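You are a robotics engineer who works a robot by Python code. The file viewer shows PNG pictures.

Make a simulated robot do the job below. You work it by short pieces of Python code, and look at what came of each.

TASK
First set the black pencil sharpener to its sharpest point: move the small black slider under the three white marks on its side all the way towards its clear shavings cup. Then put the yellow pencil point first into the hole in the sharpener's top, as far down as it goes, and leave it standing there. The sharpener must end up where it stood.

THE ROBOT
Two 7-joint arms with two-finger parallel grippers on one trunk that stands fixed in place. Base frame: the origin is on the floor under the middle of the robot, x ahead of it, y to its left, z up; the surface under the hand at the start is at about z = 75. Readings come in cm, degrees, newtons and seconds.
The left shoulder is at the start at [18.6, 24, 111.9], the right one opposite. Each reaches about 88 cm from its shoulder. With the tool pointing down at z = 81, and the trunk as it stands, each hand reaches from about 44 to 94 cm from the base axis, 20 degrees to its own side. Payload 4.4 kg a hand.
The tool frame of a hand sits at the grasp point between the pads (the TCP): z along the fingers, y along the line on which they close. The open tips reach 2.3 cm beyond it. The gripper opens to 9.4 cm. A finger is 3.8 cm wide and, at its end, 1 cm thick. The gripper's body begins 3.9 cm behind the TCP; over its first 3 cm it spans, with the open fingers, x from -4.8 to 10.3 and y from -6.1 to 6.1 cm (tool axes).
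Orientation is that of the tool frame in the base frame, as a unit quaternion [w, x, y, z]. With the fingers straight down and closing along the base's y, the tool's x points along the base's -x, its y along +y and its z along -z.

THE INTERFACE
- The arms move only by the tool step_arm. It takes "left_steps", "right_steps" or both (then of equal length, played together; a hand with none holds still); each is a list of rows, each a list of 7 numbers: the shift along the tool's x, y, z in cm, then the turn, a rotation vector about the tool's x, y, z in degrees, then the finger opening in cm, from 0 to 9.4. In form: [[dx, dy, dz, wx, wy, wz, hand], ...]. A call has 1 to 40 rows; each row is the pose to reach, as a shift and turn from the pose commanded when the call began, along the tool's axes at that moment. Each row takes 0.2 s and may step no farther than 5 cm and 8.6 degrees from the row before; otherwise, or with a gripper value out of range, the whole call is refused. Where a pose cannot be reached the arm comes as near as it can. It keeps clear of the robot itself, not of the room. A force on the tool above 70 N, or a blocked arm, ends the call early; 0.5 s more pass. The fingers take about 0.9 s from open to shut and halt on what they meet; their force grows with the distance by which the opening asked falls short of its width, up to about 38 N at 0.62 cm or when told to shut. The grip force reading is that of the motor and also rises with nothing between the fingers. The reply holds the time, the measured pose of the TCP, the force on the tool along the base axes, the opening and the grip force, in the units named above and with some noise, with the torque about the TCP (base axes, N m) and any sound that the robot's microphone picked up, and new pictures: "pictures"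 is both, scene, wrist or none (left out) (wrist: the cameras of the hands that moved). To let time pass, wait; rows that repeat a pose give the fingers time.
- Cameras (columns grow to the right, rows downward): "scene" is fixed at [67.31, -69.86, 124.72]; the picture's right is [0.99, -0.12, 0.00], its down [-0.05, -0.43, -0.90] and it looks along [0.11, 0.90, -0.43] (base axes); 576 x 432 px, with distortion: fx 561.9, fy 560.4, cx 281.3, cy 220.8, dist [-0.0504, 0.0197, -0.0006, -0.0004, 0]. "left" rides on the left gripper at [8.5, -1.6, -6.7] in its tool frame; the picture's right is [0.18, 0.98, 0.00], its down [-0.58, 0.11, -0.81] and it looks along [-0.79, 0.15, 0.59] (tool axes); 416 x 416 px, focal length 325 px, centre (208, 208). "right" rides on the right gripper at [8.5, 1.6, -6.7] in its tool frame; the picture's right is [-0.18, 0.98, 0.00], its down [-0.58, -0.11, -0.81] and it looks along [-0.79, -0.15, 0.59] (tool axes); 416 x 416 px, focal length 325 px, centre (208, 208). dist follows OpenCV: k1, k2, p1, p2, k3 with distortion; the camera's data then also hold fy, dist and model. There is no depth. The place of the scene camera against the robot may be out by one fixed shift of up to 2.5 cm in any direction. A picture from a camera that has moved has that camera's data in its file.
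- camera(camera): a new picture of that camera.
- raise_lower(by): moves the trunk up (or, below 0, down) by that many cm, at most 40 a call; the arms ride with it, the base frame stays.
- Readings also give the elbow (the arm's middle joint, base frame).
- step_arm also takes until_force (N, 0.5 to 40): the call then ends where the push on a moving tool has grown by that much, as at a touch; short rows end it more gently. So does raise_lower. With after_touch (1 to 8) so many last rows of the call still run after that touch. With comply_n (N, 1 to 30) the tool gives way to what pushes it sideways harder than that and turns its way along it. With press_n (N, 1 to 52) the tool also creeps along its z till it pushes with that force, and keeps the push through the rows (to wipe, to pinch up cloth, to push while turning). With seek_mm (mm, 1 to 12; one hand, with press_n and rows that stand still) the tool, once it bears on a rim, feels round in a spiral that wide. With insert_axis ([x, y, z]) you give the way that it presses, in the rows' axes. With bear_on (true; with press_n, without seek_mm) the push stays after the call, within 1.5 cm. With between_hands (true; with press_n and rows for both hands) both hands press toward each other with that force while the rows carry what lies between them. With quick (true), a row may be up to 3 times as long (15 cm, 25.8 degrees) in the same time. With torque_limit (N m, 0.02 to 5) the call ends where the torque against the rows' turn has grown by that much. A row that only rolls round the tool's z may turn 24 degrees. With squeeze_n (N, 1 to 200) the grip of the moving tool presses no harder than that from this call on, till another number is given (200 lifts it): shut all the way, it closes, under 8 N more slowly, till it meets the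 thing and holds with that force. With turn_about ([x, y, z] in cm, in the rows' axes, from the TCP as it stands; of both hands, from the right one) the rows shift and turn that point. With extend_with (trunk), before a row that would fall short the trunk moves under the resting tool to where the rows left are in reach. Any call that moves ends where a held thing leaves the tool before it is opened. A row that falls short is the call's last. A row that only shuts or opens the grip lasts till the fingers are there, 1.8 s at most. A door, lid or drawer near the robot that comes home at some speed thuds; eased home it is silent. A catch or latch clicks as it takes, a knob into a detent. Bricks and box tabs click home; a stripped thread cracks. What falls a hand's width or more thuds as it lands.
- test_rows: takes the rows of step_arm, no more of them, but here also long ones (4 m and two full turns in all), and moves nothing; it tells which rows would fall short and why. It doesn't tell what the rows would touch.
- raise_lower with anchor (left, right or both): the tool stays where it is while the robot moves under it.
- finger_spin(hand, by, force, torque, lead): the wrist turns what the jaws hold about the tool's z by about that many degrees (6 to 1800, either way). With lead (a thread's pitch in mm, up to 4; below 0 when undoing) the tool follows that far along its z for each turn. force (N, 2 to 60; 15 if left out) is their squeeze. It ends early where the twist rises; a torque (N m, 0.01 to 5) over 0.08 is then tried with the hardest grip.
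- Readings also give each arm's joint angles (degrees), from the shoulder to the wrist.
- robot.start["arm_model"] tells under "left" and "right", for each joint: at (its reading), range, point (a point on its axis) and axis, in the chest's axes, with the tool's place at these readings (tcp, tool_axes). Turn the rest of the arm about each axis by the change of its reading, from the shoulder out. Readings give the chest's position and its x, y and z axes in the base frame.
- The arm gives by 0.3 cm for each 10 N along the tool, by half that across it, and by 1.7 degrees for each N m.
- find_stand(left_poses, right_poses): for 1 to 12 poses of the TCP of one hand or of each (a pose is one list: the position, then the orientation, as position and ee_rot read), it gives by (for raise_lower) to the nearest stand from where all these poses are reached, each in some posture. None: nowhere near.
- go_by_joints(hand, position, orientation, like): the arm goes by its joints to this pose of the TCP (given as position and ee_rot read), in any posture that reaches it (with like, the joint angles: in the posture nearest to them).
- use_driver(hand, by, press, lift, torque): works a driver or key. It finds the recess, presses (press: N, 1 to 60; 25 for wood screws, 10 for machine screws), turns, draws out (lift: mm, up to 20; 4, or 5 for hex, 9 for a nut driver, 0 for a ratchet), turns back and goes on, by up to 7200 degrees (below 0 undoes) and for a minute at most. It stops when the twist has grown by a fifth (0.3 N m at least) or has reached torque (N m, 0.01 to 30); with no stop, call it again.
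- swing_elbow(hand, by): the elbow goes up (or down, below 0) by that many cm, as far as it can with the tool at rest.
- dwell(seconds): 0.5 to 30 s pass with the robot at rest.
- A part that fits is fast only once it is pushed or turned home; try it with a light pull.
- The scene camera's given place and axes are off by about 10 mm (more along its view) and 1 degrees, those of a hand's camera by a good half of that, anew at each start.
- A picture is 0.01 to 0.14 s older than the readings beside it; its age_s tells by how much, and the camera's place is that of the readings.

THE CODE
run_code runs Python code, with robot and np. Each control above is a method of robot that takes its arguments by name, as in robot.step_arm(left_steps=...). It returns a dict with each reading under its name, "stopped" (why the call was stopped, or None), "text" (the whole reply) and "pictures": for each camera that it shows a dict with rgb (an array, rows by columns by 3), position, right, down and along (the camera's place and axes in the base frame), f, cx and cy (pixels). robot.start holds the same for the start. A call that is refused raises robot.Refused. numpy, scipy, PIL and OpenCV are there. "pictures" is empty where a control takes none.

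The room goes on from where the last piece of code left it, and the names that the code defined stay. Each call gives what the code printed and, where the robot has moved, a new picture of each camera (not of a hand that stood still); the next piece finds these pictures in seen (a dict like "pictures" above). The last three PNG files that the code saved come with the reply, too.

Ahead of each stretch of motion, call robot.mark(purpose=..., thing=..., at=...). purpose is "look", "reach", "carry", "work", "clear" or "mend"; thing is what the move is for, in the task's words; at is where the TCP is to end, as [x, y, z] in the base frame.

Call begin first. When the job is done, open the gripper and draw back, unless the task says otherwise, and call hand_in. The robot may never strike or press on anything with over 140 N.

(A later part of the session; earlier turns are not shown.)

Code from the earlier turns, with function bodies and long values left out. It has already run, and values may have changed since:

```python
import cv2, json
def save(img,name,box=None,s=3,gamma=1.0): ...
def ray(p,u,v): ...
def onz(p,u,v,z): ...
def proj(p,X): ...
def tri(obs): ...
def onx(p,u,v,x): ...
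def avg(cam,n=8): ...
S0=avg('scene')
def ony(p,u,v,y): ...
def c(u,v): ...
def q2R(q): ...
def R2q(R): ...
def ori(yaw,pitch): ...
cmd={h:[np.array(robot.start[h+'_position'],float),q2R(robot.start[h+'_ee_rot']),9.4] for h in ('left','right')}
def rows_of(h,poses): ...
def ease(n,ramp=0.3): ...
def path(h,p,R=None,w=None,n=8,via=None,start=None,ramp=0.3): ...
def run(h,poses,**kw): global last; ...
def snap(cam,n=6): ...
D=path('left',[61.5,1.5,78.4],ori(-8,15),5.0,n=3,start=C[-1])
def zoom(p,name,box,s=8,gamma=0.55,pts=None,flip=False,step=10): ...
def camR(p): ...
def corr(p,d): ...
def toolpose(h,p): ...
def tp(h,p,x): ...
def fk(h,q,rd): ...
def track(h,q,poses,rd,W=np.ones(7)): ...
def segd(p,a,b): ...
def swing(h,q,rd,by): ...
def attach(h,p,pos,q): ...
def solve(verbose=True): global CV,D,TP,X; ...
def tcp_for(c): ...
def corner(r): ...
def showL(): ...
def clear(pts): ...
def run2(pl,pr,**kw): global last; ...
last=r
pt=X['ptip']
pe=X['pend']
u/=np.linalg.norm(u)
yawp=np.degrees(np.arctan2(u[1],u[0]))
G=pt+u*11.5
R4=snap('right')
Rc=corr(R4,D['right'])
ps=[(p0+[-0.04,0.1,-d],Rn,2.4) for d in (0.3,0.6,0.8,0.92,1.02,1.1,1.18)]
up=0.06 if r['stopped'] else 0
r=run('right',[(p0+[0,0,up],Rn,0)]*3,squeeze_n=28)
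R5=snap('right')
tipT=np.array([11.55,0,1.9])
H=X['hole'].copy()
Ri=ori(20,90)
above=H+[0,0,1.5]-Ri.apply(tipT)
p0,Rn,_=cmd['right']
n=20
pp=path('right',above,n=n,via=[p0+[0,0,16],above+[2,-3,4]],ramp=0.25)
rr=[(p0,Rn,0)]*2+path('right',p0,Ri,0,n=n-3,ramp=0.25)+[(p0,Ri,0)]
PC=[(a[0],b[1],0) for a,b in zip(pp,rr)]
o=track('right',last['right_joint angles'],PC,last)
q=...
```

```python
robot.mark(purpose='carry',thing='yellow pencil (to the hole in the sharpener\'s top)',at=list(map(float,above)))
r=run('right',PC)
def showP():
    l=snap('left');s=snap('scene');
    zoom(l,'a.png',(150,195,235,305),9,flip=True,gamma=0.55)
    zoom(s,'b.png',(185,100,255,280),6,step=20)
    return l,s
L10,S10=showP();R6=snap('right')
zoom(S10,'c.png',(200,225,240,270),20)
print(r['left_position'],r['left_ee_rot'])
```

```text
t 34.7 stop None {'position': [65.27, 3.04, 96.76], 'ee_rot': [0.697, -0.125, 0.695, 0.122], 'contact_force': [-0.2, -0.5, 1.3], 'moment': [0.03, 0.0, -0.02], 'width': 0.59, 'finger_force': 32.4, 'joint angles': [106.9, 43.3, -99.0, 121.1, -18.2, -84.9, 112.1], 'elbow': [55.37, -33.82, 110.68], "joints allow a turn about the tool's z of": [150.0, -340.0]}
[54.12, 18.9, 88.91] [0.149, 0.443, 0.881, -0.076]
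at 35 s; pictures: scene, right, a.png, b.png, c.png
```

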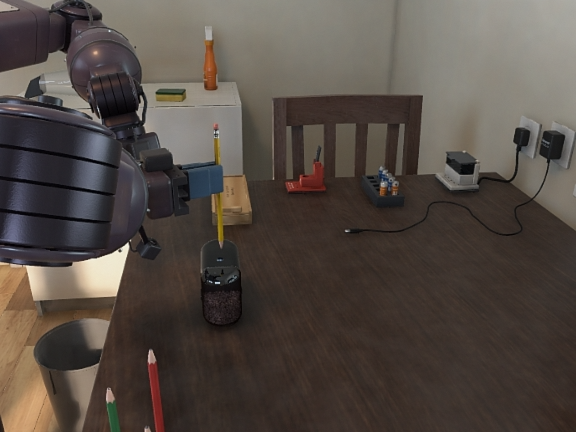

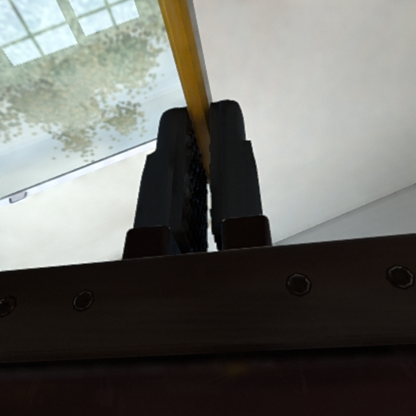

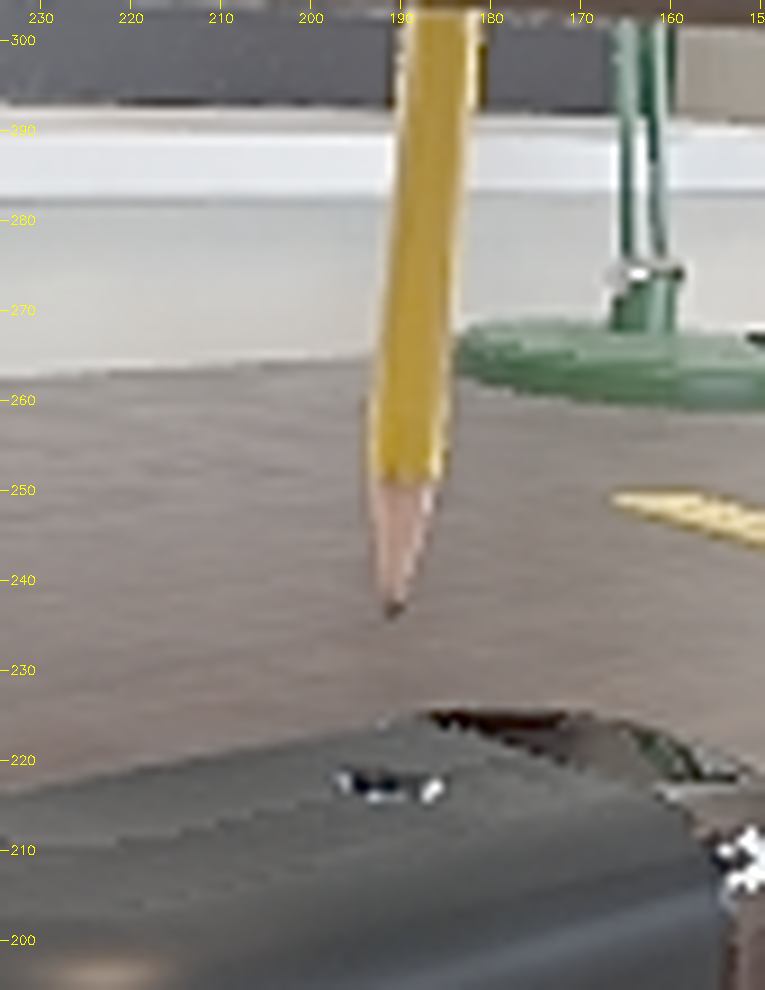

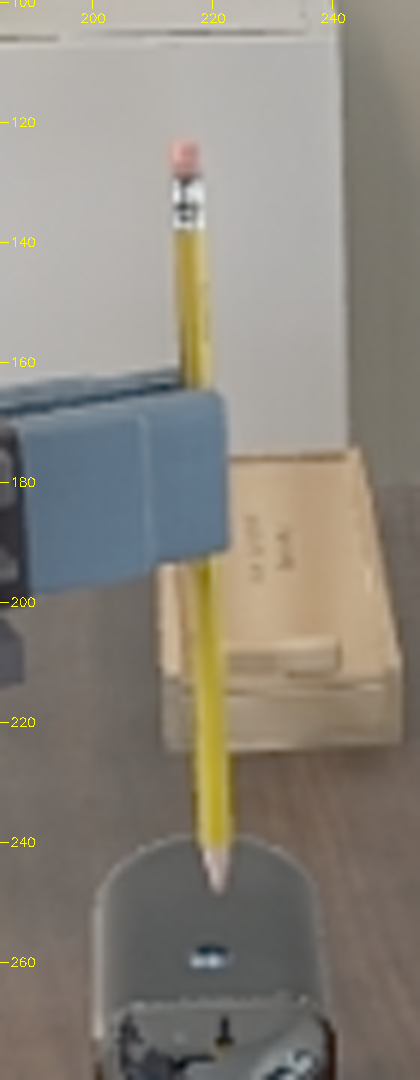

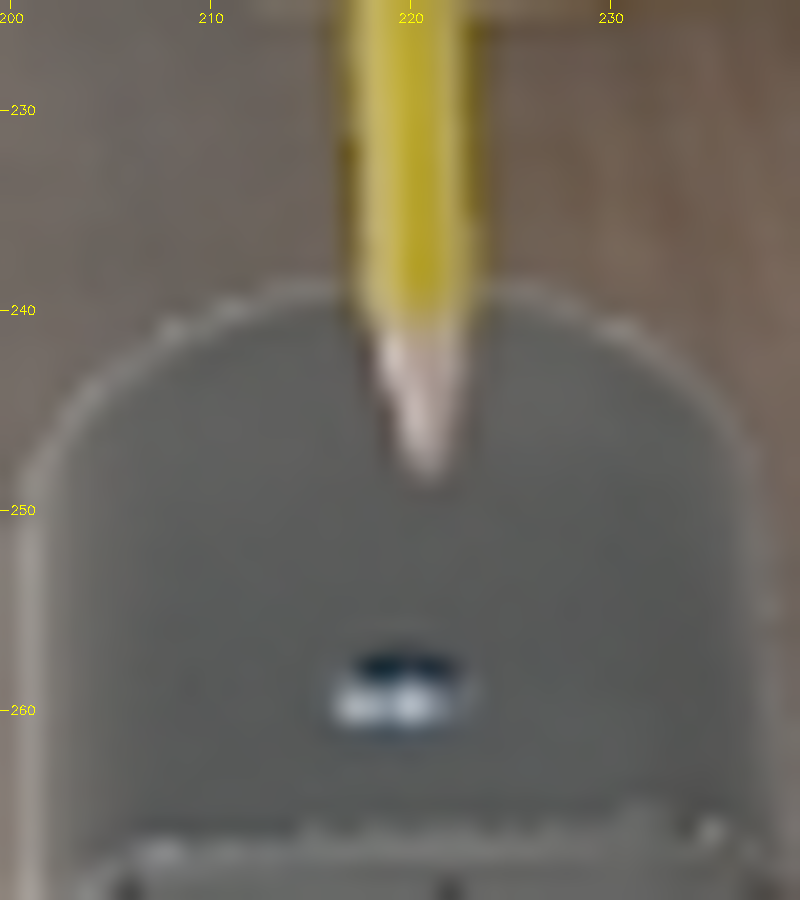

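```python
Lc=corr(L10,D['left']);Sc=CV['S']
Hh=tri([(Lc,191,217.3),(Sc,219.6,259)]);Tt=tri([(Lc,190.9,235.8),(Sc,221,249.7)])
print(Hh,Tt,Tt[0]-Hh[0])
def plane(c,a,b):
    n=np.cross(ray(c,*a)[1],ray(c,*b)[1]);return n/np.linalg.norm(n)
n1=plane(Lc,(190.9,235.8),(185.7,300));n2=plane(Sc,(221,249.7),(215.4,125))
ax=np.cross(n1,n2);ax/=ax[2];print('lean deg',np.degrees(ax[:2]))
print(np.array(last['right_position'])-above)
```

```text
(array([66.94,  3.86, 83.74]), [0.06, 0.06]) (array([67.24,  3.7 , 85.41]), [0.02, 0.02]) [ 0.29 -0.16  1.67]
lean deg [-0.14  0.66]
[ 0.08 -0.31 -0.05]
at 35 s; pictures: none, as the robot has not moved
```

```python
p0=cmd['right'][0]
robot.mark(purpose='work',thing='yellow pencil (into the hole in the sharpener\'s top)',at=list(map(float,p0+[-0.26,0.1,-6])))
r=run('right',path('right',p0+[-0.26,0.1,-1.6],n=5,via=[p0+[-0.26,0.1,-0.5]]),until_force=3)
L11,S11=showP();zoom(S11,'c.png',(200,225,240,270),20)
zoom(L11,'a.png',(170,205,210,255),20,flip=True)
```

```text
t 36.2 stop None {'position': [65.06, 3.28, 95.3], 'ee_rot': [0.697, -0.125, 0.695, 0.122], 'contact_force': [-0.4, -0.6, 0.4], 'moment': [-0.01, 0.04, -0.03], 'width': 0.59, 'finger_force': 31.9, 'joint angles': [106.1, 42.1, -100.3, 120.2, -19.6, -85.6, 113.0], 'elbow': [55.13, -33.26, 109.83], "joints allow a turn about the tool's z of": [150.0, -150.0]}
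at 36 s; pictures: scene, right, b.png, c.png, a.png
```

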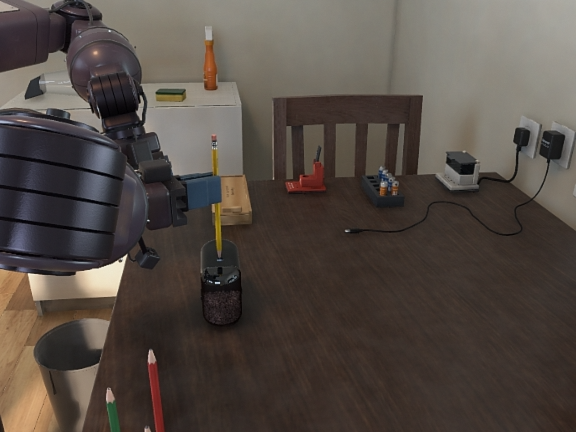

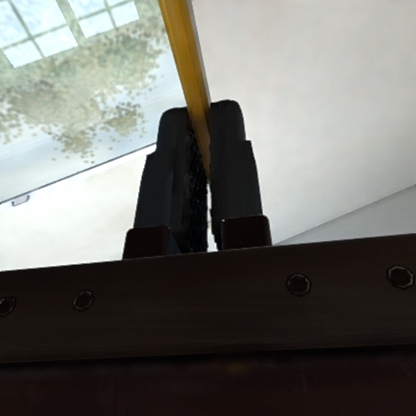

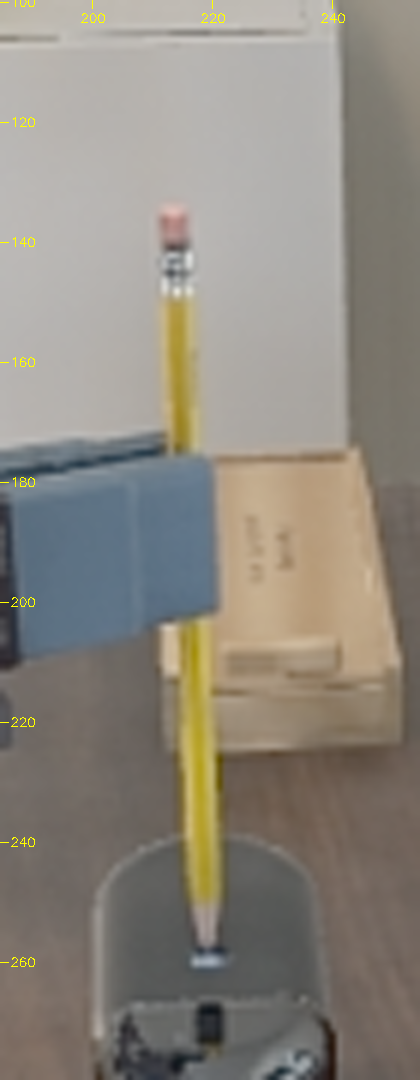

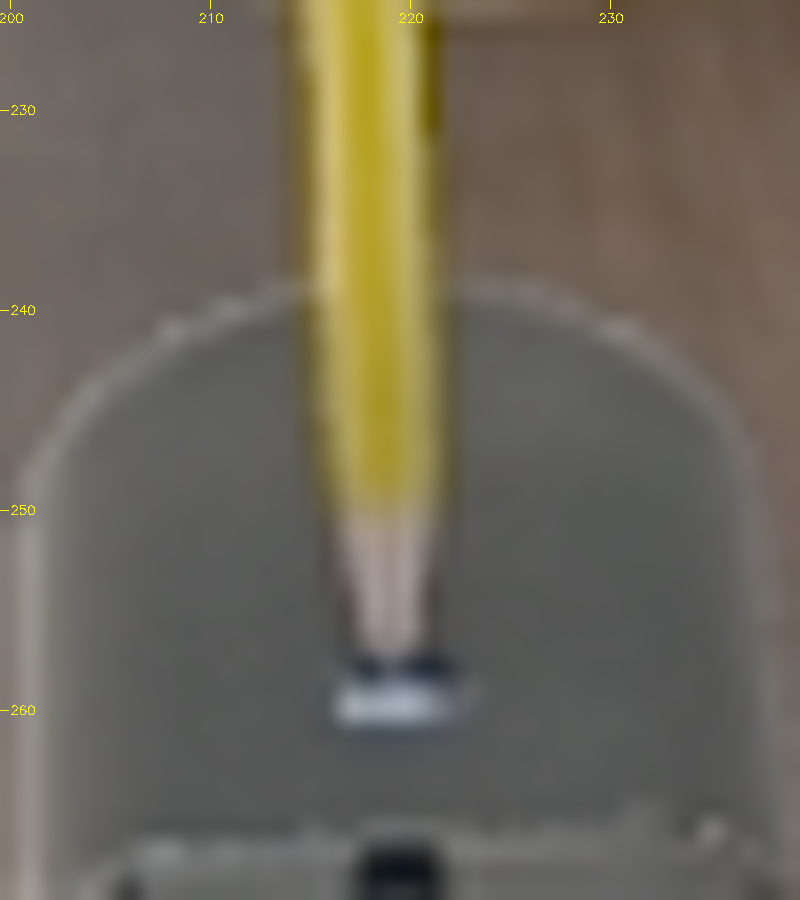

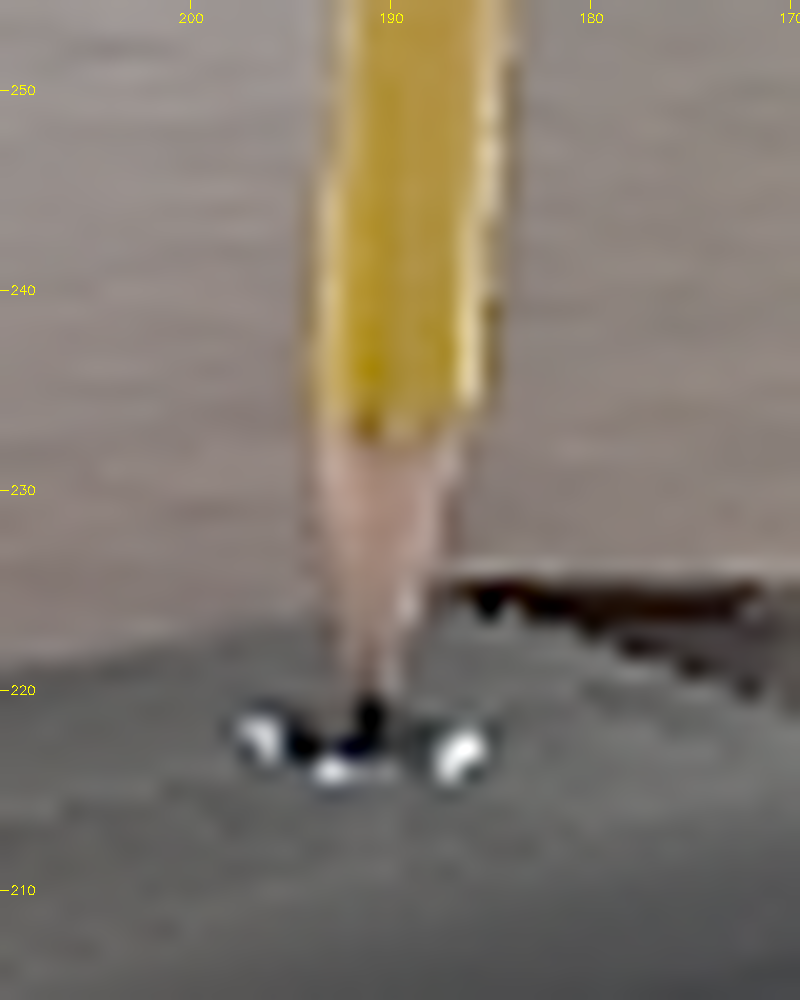

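```python
p0,Rn,_=cmd['right'];zmouth=95.2
ps=[(p0+[0.06,0,-0.3*k],Rn,0) for k in range(1,26)]
r=run('right',ps,until_force=5)
print('depth',zmouth-r['right_position'][2],[l for l in r['text'].split('\n') if 'heard' in l])
L12,S12=showP();zoom(S12,'c.png',(195,230,245,330),10)
```

```text
t 39.6 stop stopped in row 14 (right hand): the force on the tool changed by as much as was asked; the commanded pose now lies on the row's line, as far along as the tool got {'position': [65.04, 3.31, 91.6], 'ee_rot': [0.697, -0.125, 0.695, 0.123], 'contact_force': [0.1, 0.0, 2.2], 'moment': [0.0, -0.11, 0.03], 'width': 0.59, 'finger_force': 32.4, 'joint angles': [102.5, 40.2, -101.9, 116.8, -23.8, -85.3, 114.5], 'elbow': [54.7, -32.67, 107.07], "joints allow a turn about the tool's z of": [150.0, -150.0]}
depth 3.6000000000000085 []
at 41 s; pictures: scene, right, a.png, b.png, c.png
```

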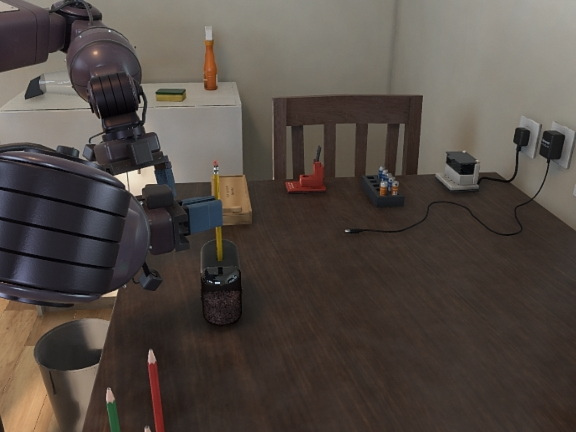

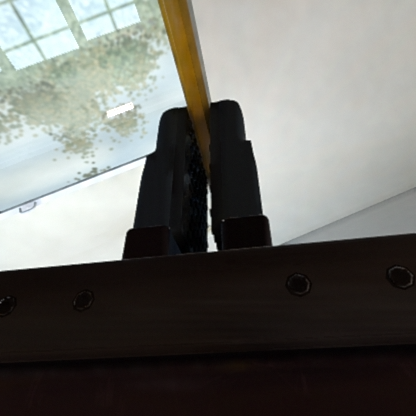

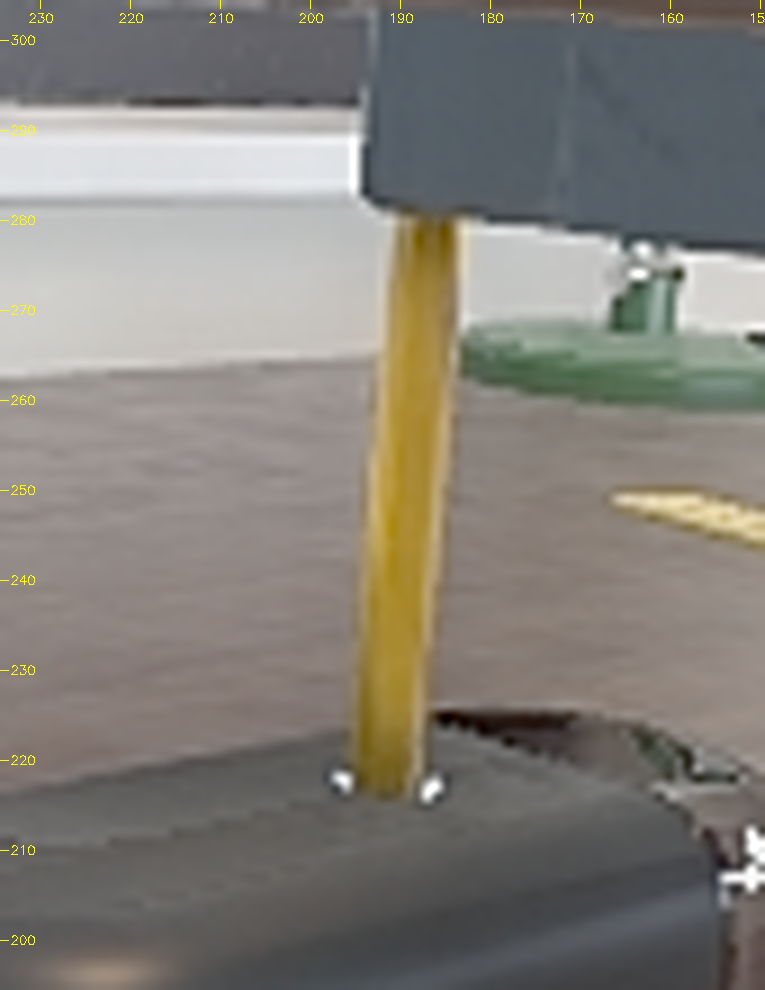

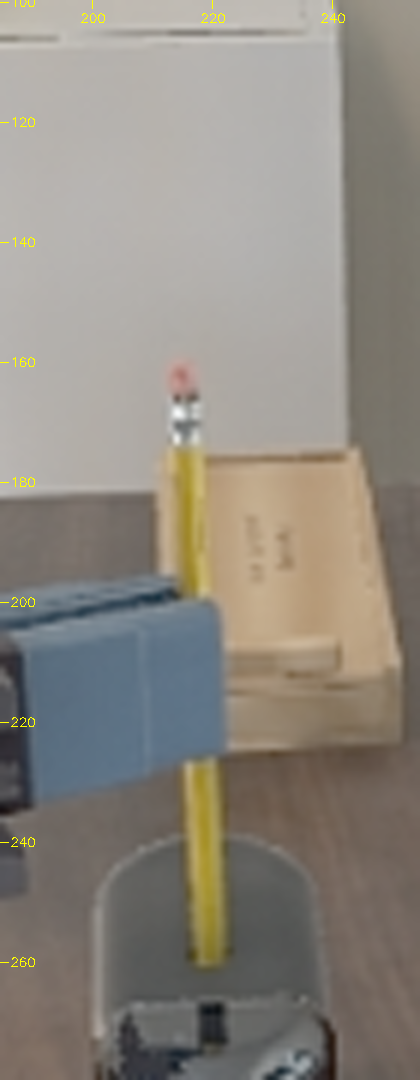

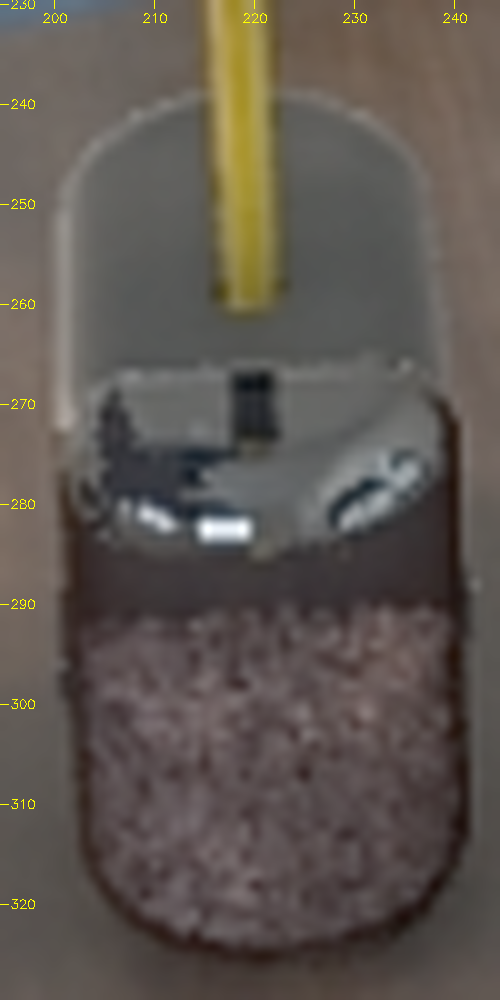

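```python
p0,Rn,_=cmd['right']
r=run('right',[(p0,Rn,0)]*6,press_n=9,insert_axis=list(map(float,Rn.inv().apply([0,0,-1]))))
print('depth',zmouth-r['right_position'][2],[l for l in r['text'].split('\n') if 'heard' in l])
L13,S13=showP();R7=snap('right')
def shift(a,b,box):
    f=lambda p:np.float32(p['rgb'][box[1]:box[3],box[0]:box[2]].mean(2))
    return cv2.findTransformECC(f(a),f(b),np.eye(2,3,dtype=np.float32),cv2.MOTION_TRANSLATION)[1][:,2]
print('eraser shift px',shift(S12,S13,(205,152,226,174)),'cup',shift(S0,S13,(195,295,248,330)))
```

```text
t 41.9 stop None {'position': [65.04, 3.29, 91.58], 'ee_rot': [0.698, -0.124, 0.695, 0.123], 'contact_force': [-1.8, -0.8, 9.8], 'mean force': [-1.03, -0.65, 8.15], 'moment': [-0.03, -0.04, 0.01], 'width': 0.59, 'finger_force': 32.4, 'joint angles': [102.2, 40.2, -101.8, 116.6, -24.1, -85.2, 114.5], 'elbow': [55.0, -32.6, 107.11], "joints allow a turn about the tool's z of": [150.0, -150.0]}
depth 3.6200000000000045 []
eraser shift px [-0.59  0.68] cup [-0.26  0.28]
at 42 s; pictures: scene, right, a.png, b.png
```

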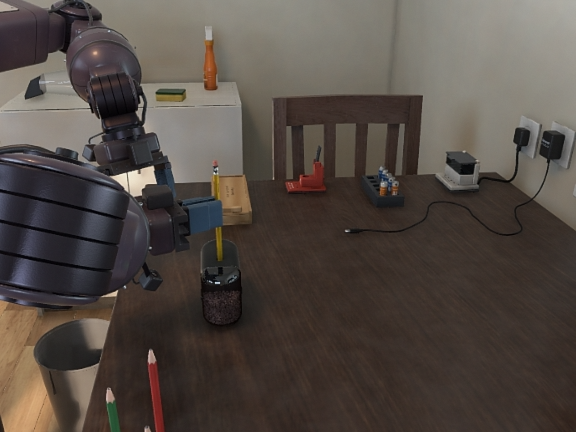

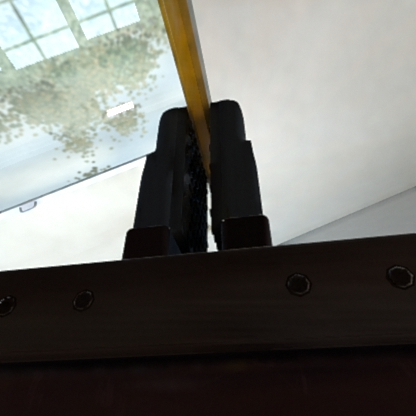

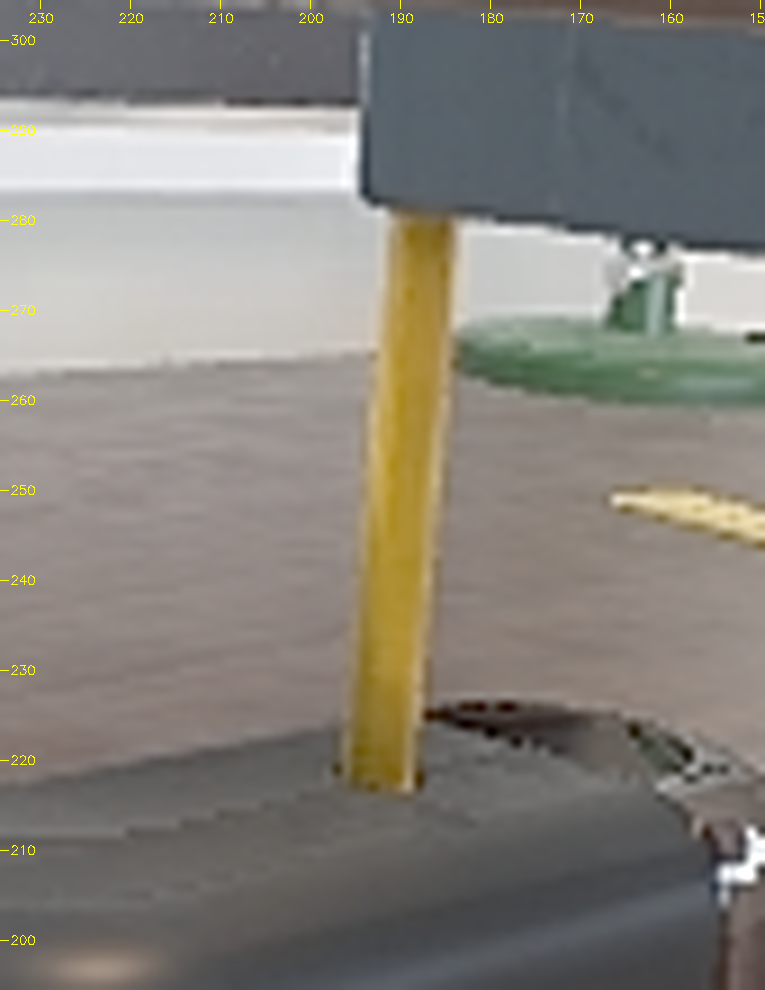

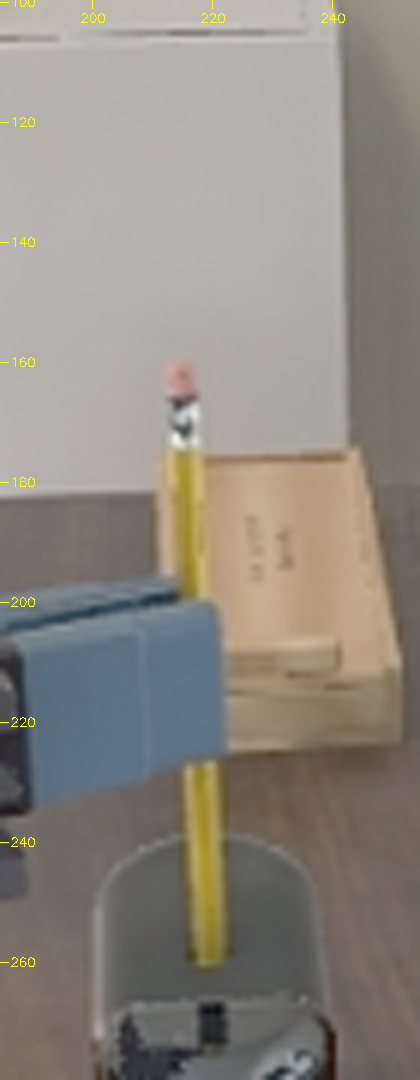

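```python
p0,Rn,_=cmd['right']
end=p0+Rn.apply([-3,-1.5,-9])
ps=[(p0+[0,0,0.12],Rn,3.5)]*2
ps+=path('right',end,Rn,9.4,n=8,start=ps[-1],via=[p0+Rn.apply([-0.5,0,-5])])
o=track('right',last['right_joint angles'],ps,last);print(min(clear(x[1]) for x in o),o[-1][0])
t=robot.test_rows(right_steps=rows_of('right',ps))['text'];print(t)
assert 'every row' in t and min(clear(x[1]) for x in o)>4
robot.mark(purpose='clear',thing='yellow pencil',at=list(map(float,end)))
r=run('right',ps[:2])
assert r['right_width']>2.5
r=run('right',ps[2:])
print([l for l in r['text'].split('\n') if 'heard' in l])
L14=snap('left');S14=snap('scene')
zoom(L14,'a.png',(150,125,220,165),14,flip=True,gamma=0.45)
zoom(S14,'b.png',(170,140,270,335),5,step=20)
print('cup',shift(S0,S14,(195,295,248,330)),'coloured pencils',shift(S0,S14,(100,342,170,432)))
```

```text
6.816737568069682 [ 101.8    46.02 -103.77  134.03  -26.67  -96.16  110.27]
every row is in reach
t 43.0 stop None {'position': [64.95, 3.39, 91.5], 'ee_rot': [0.697, -0.124, 0.696, 0.123], 'contact_force': [0.1, 0.0, 0.0], 'moment': [0.02, 0.01, 0.0], 'width': 3.52, 'finger_force': 0.0, 'joint angles': [102.1, 40.2, -101.6, 116.7, -23.8, -85.1, 114.5], 'elbow': [55.0, -32.6, 107.11], "joints allow a turn about the tool's z of": [150.0, -150.0]}
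t 44.8 stop None {'position': [57.21, -1.23, 94.52], 'ee_rot': [0.696, -0.125, 0.697, 0.124], 'contact_force': [0.2, 0.5, -0.4], 'moment': [0.0, -0.01, -0.01], 'width': 9.19, 'finger_force': 0.1, 'joint angles': [101.7, 46.1, -103.6, 134.3, -26.5, -96.1, 110.1], 'elbow': [53.75, -36.48, 107.38], "joints allow a turn about the tool's z of": [160.0, -160.0]}
[]
cup [-0.1  -0.04] coloured pencils [-0.01  0.09]
at 45 s; pictures: scene, right, a.png, b.png
```

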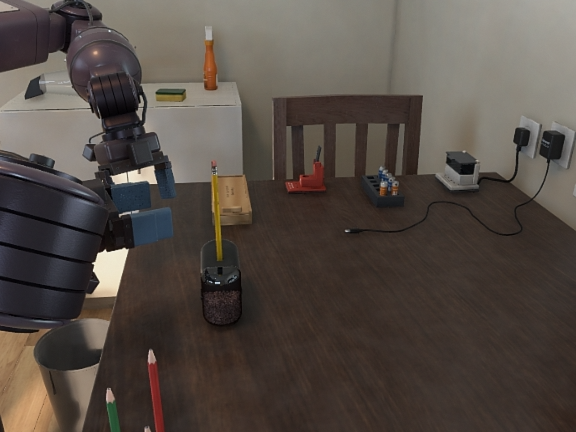

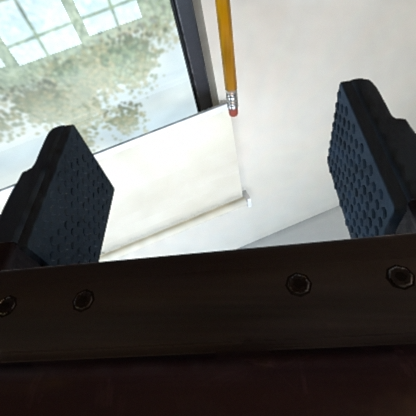

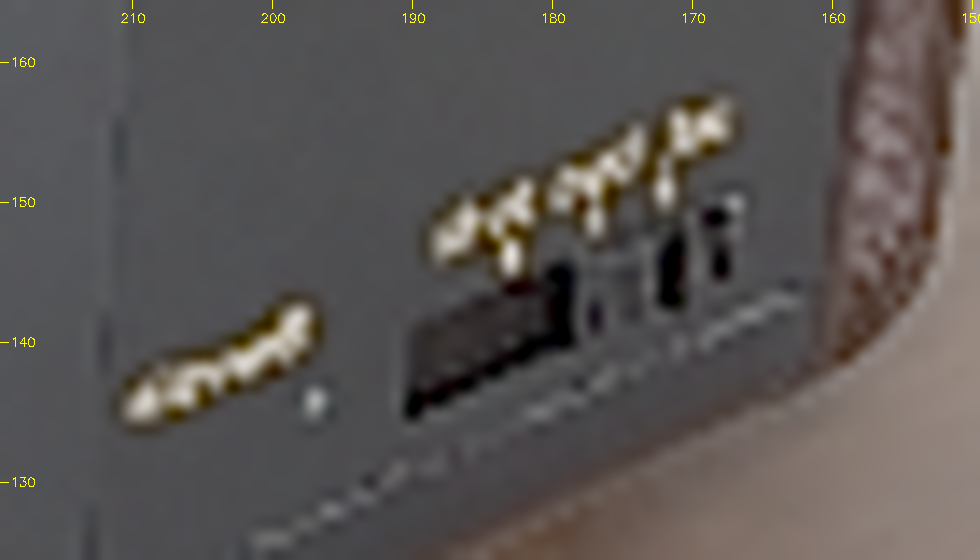

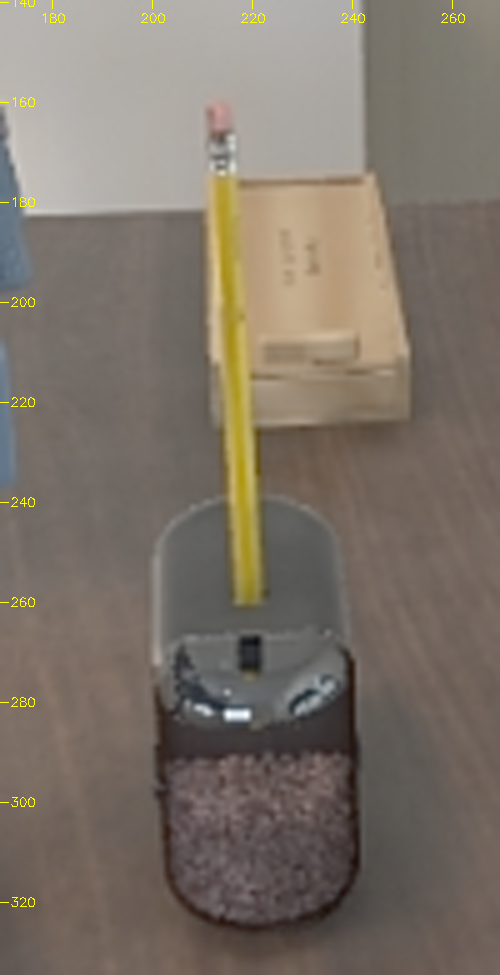

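Request:
hand_in()

```text
Handed in.
```

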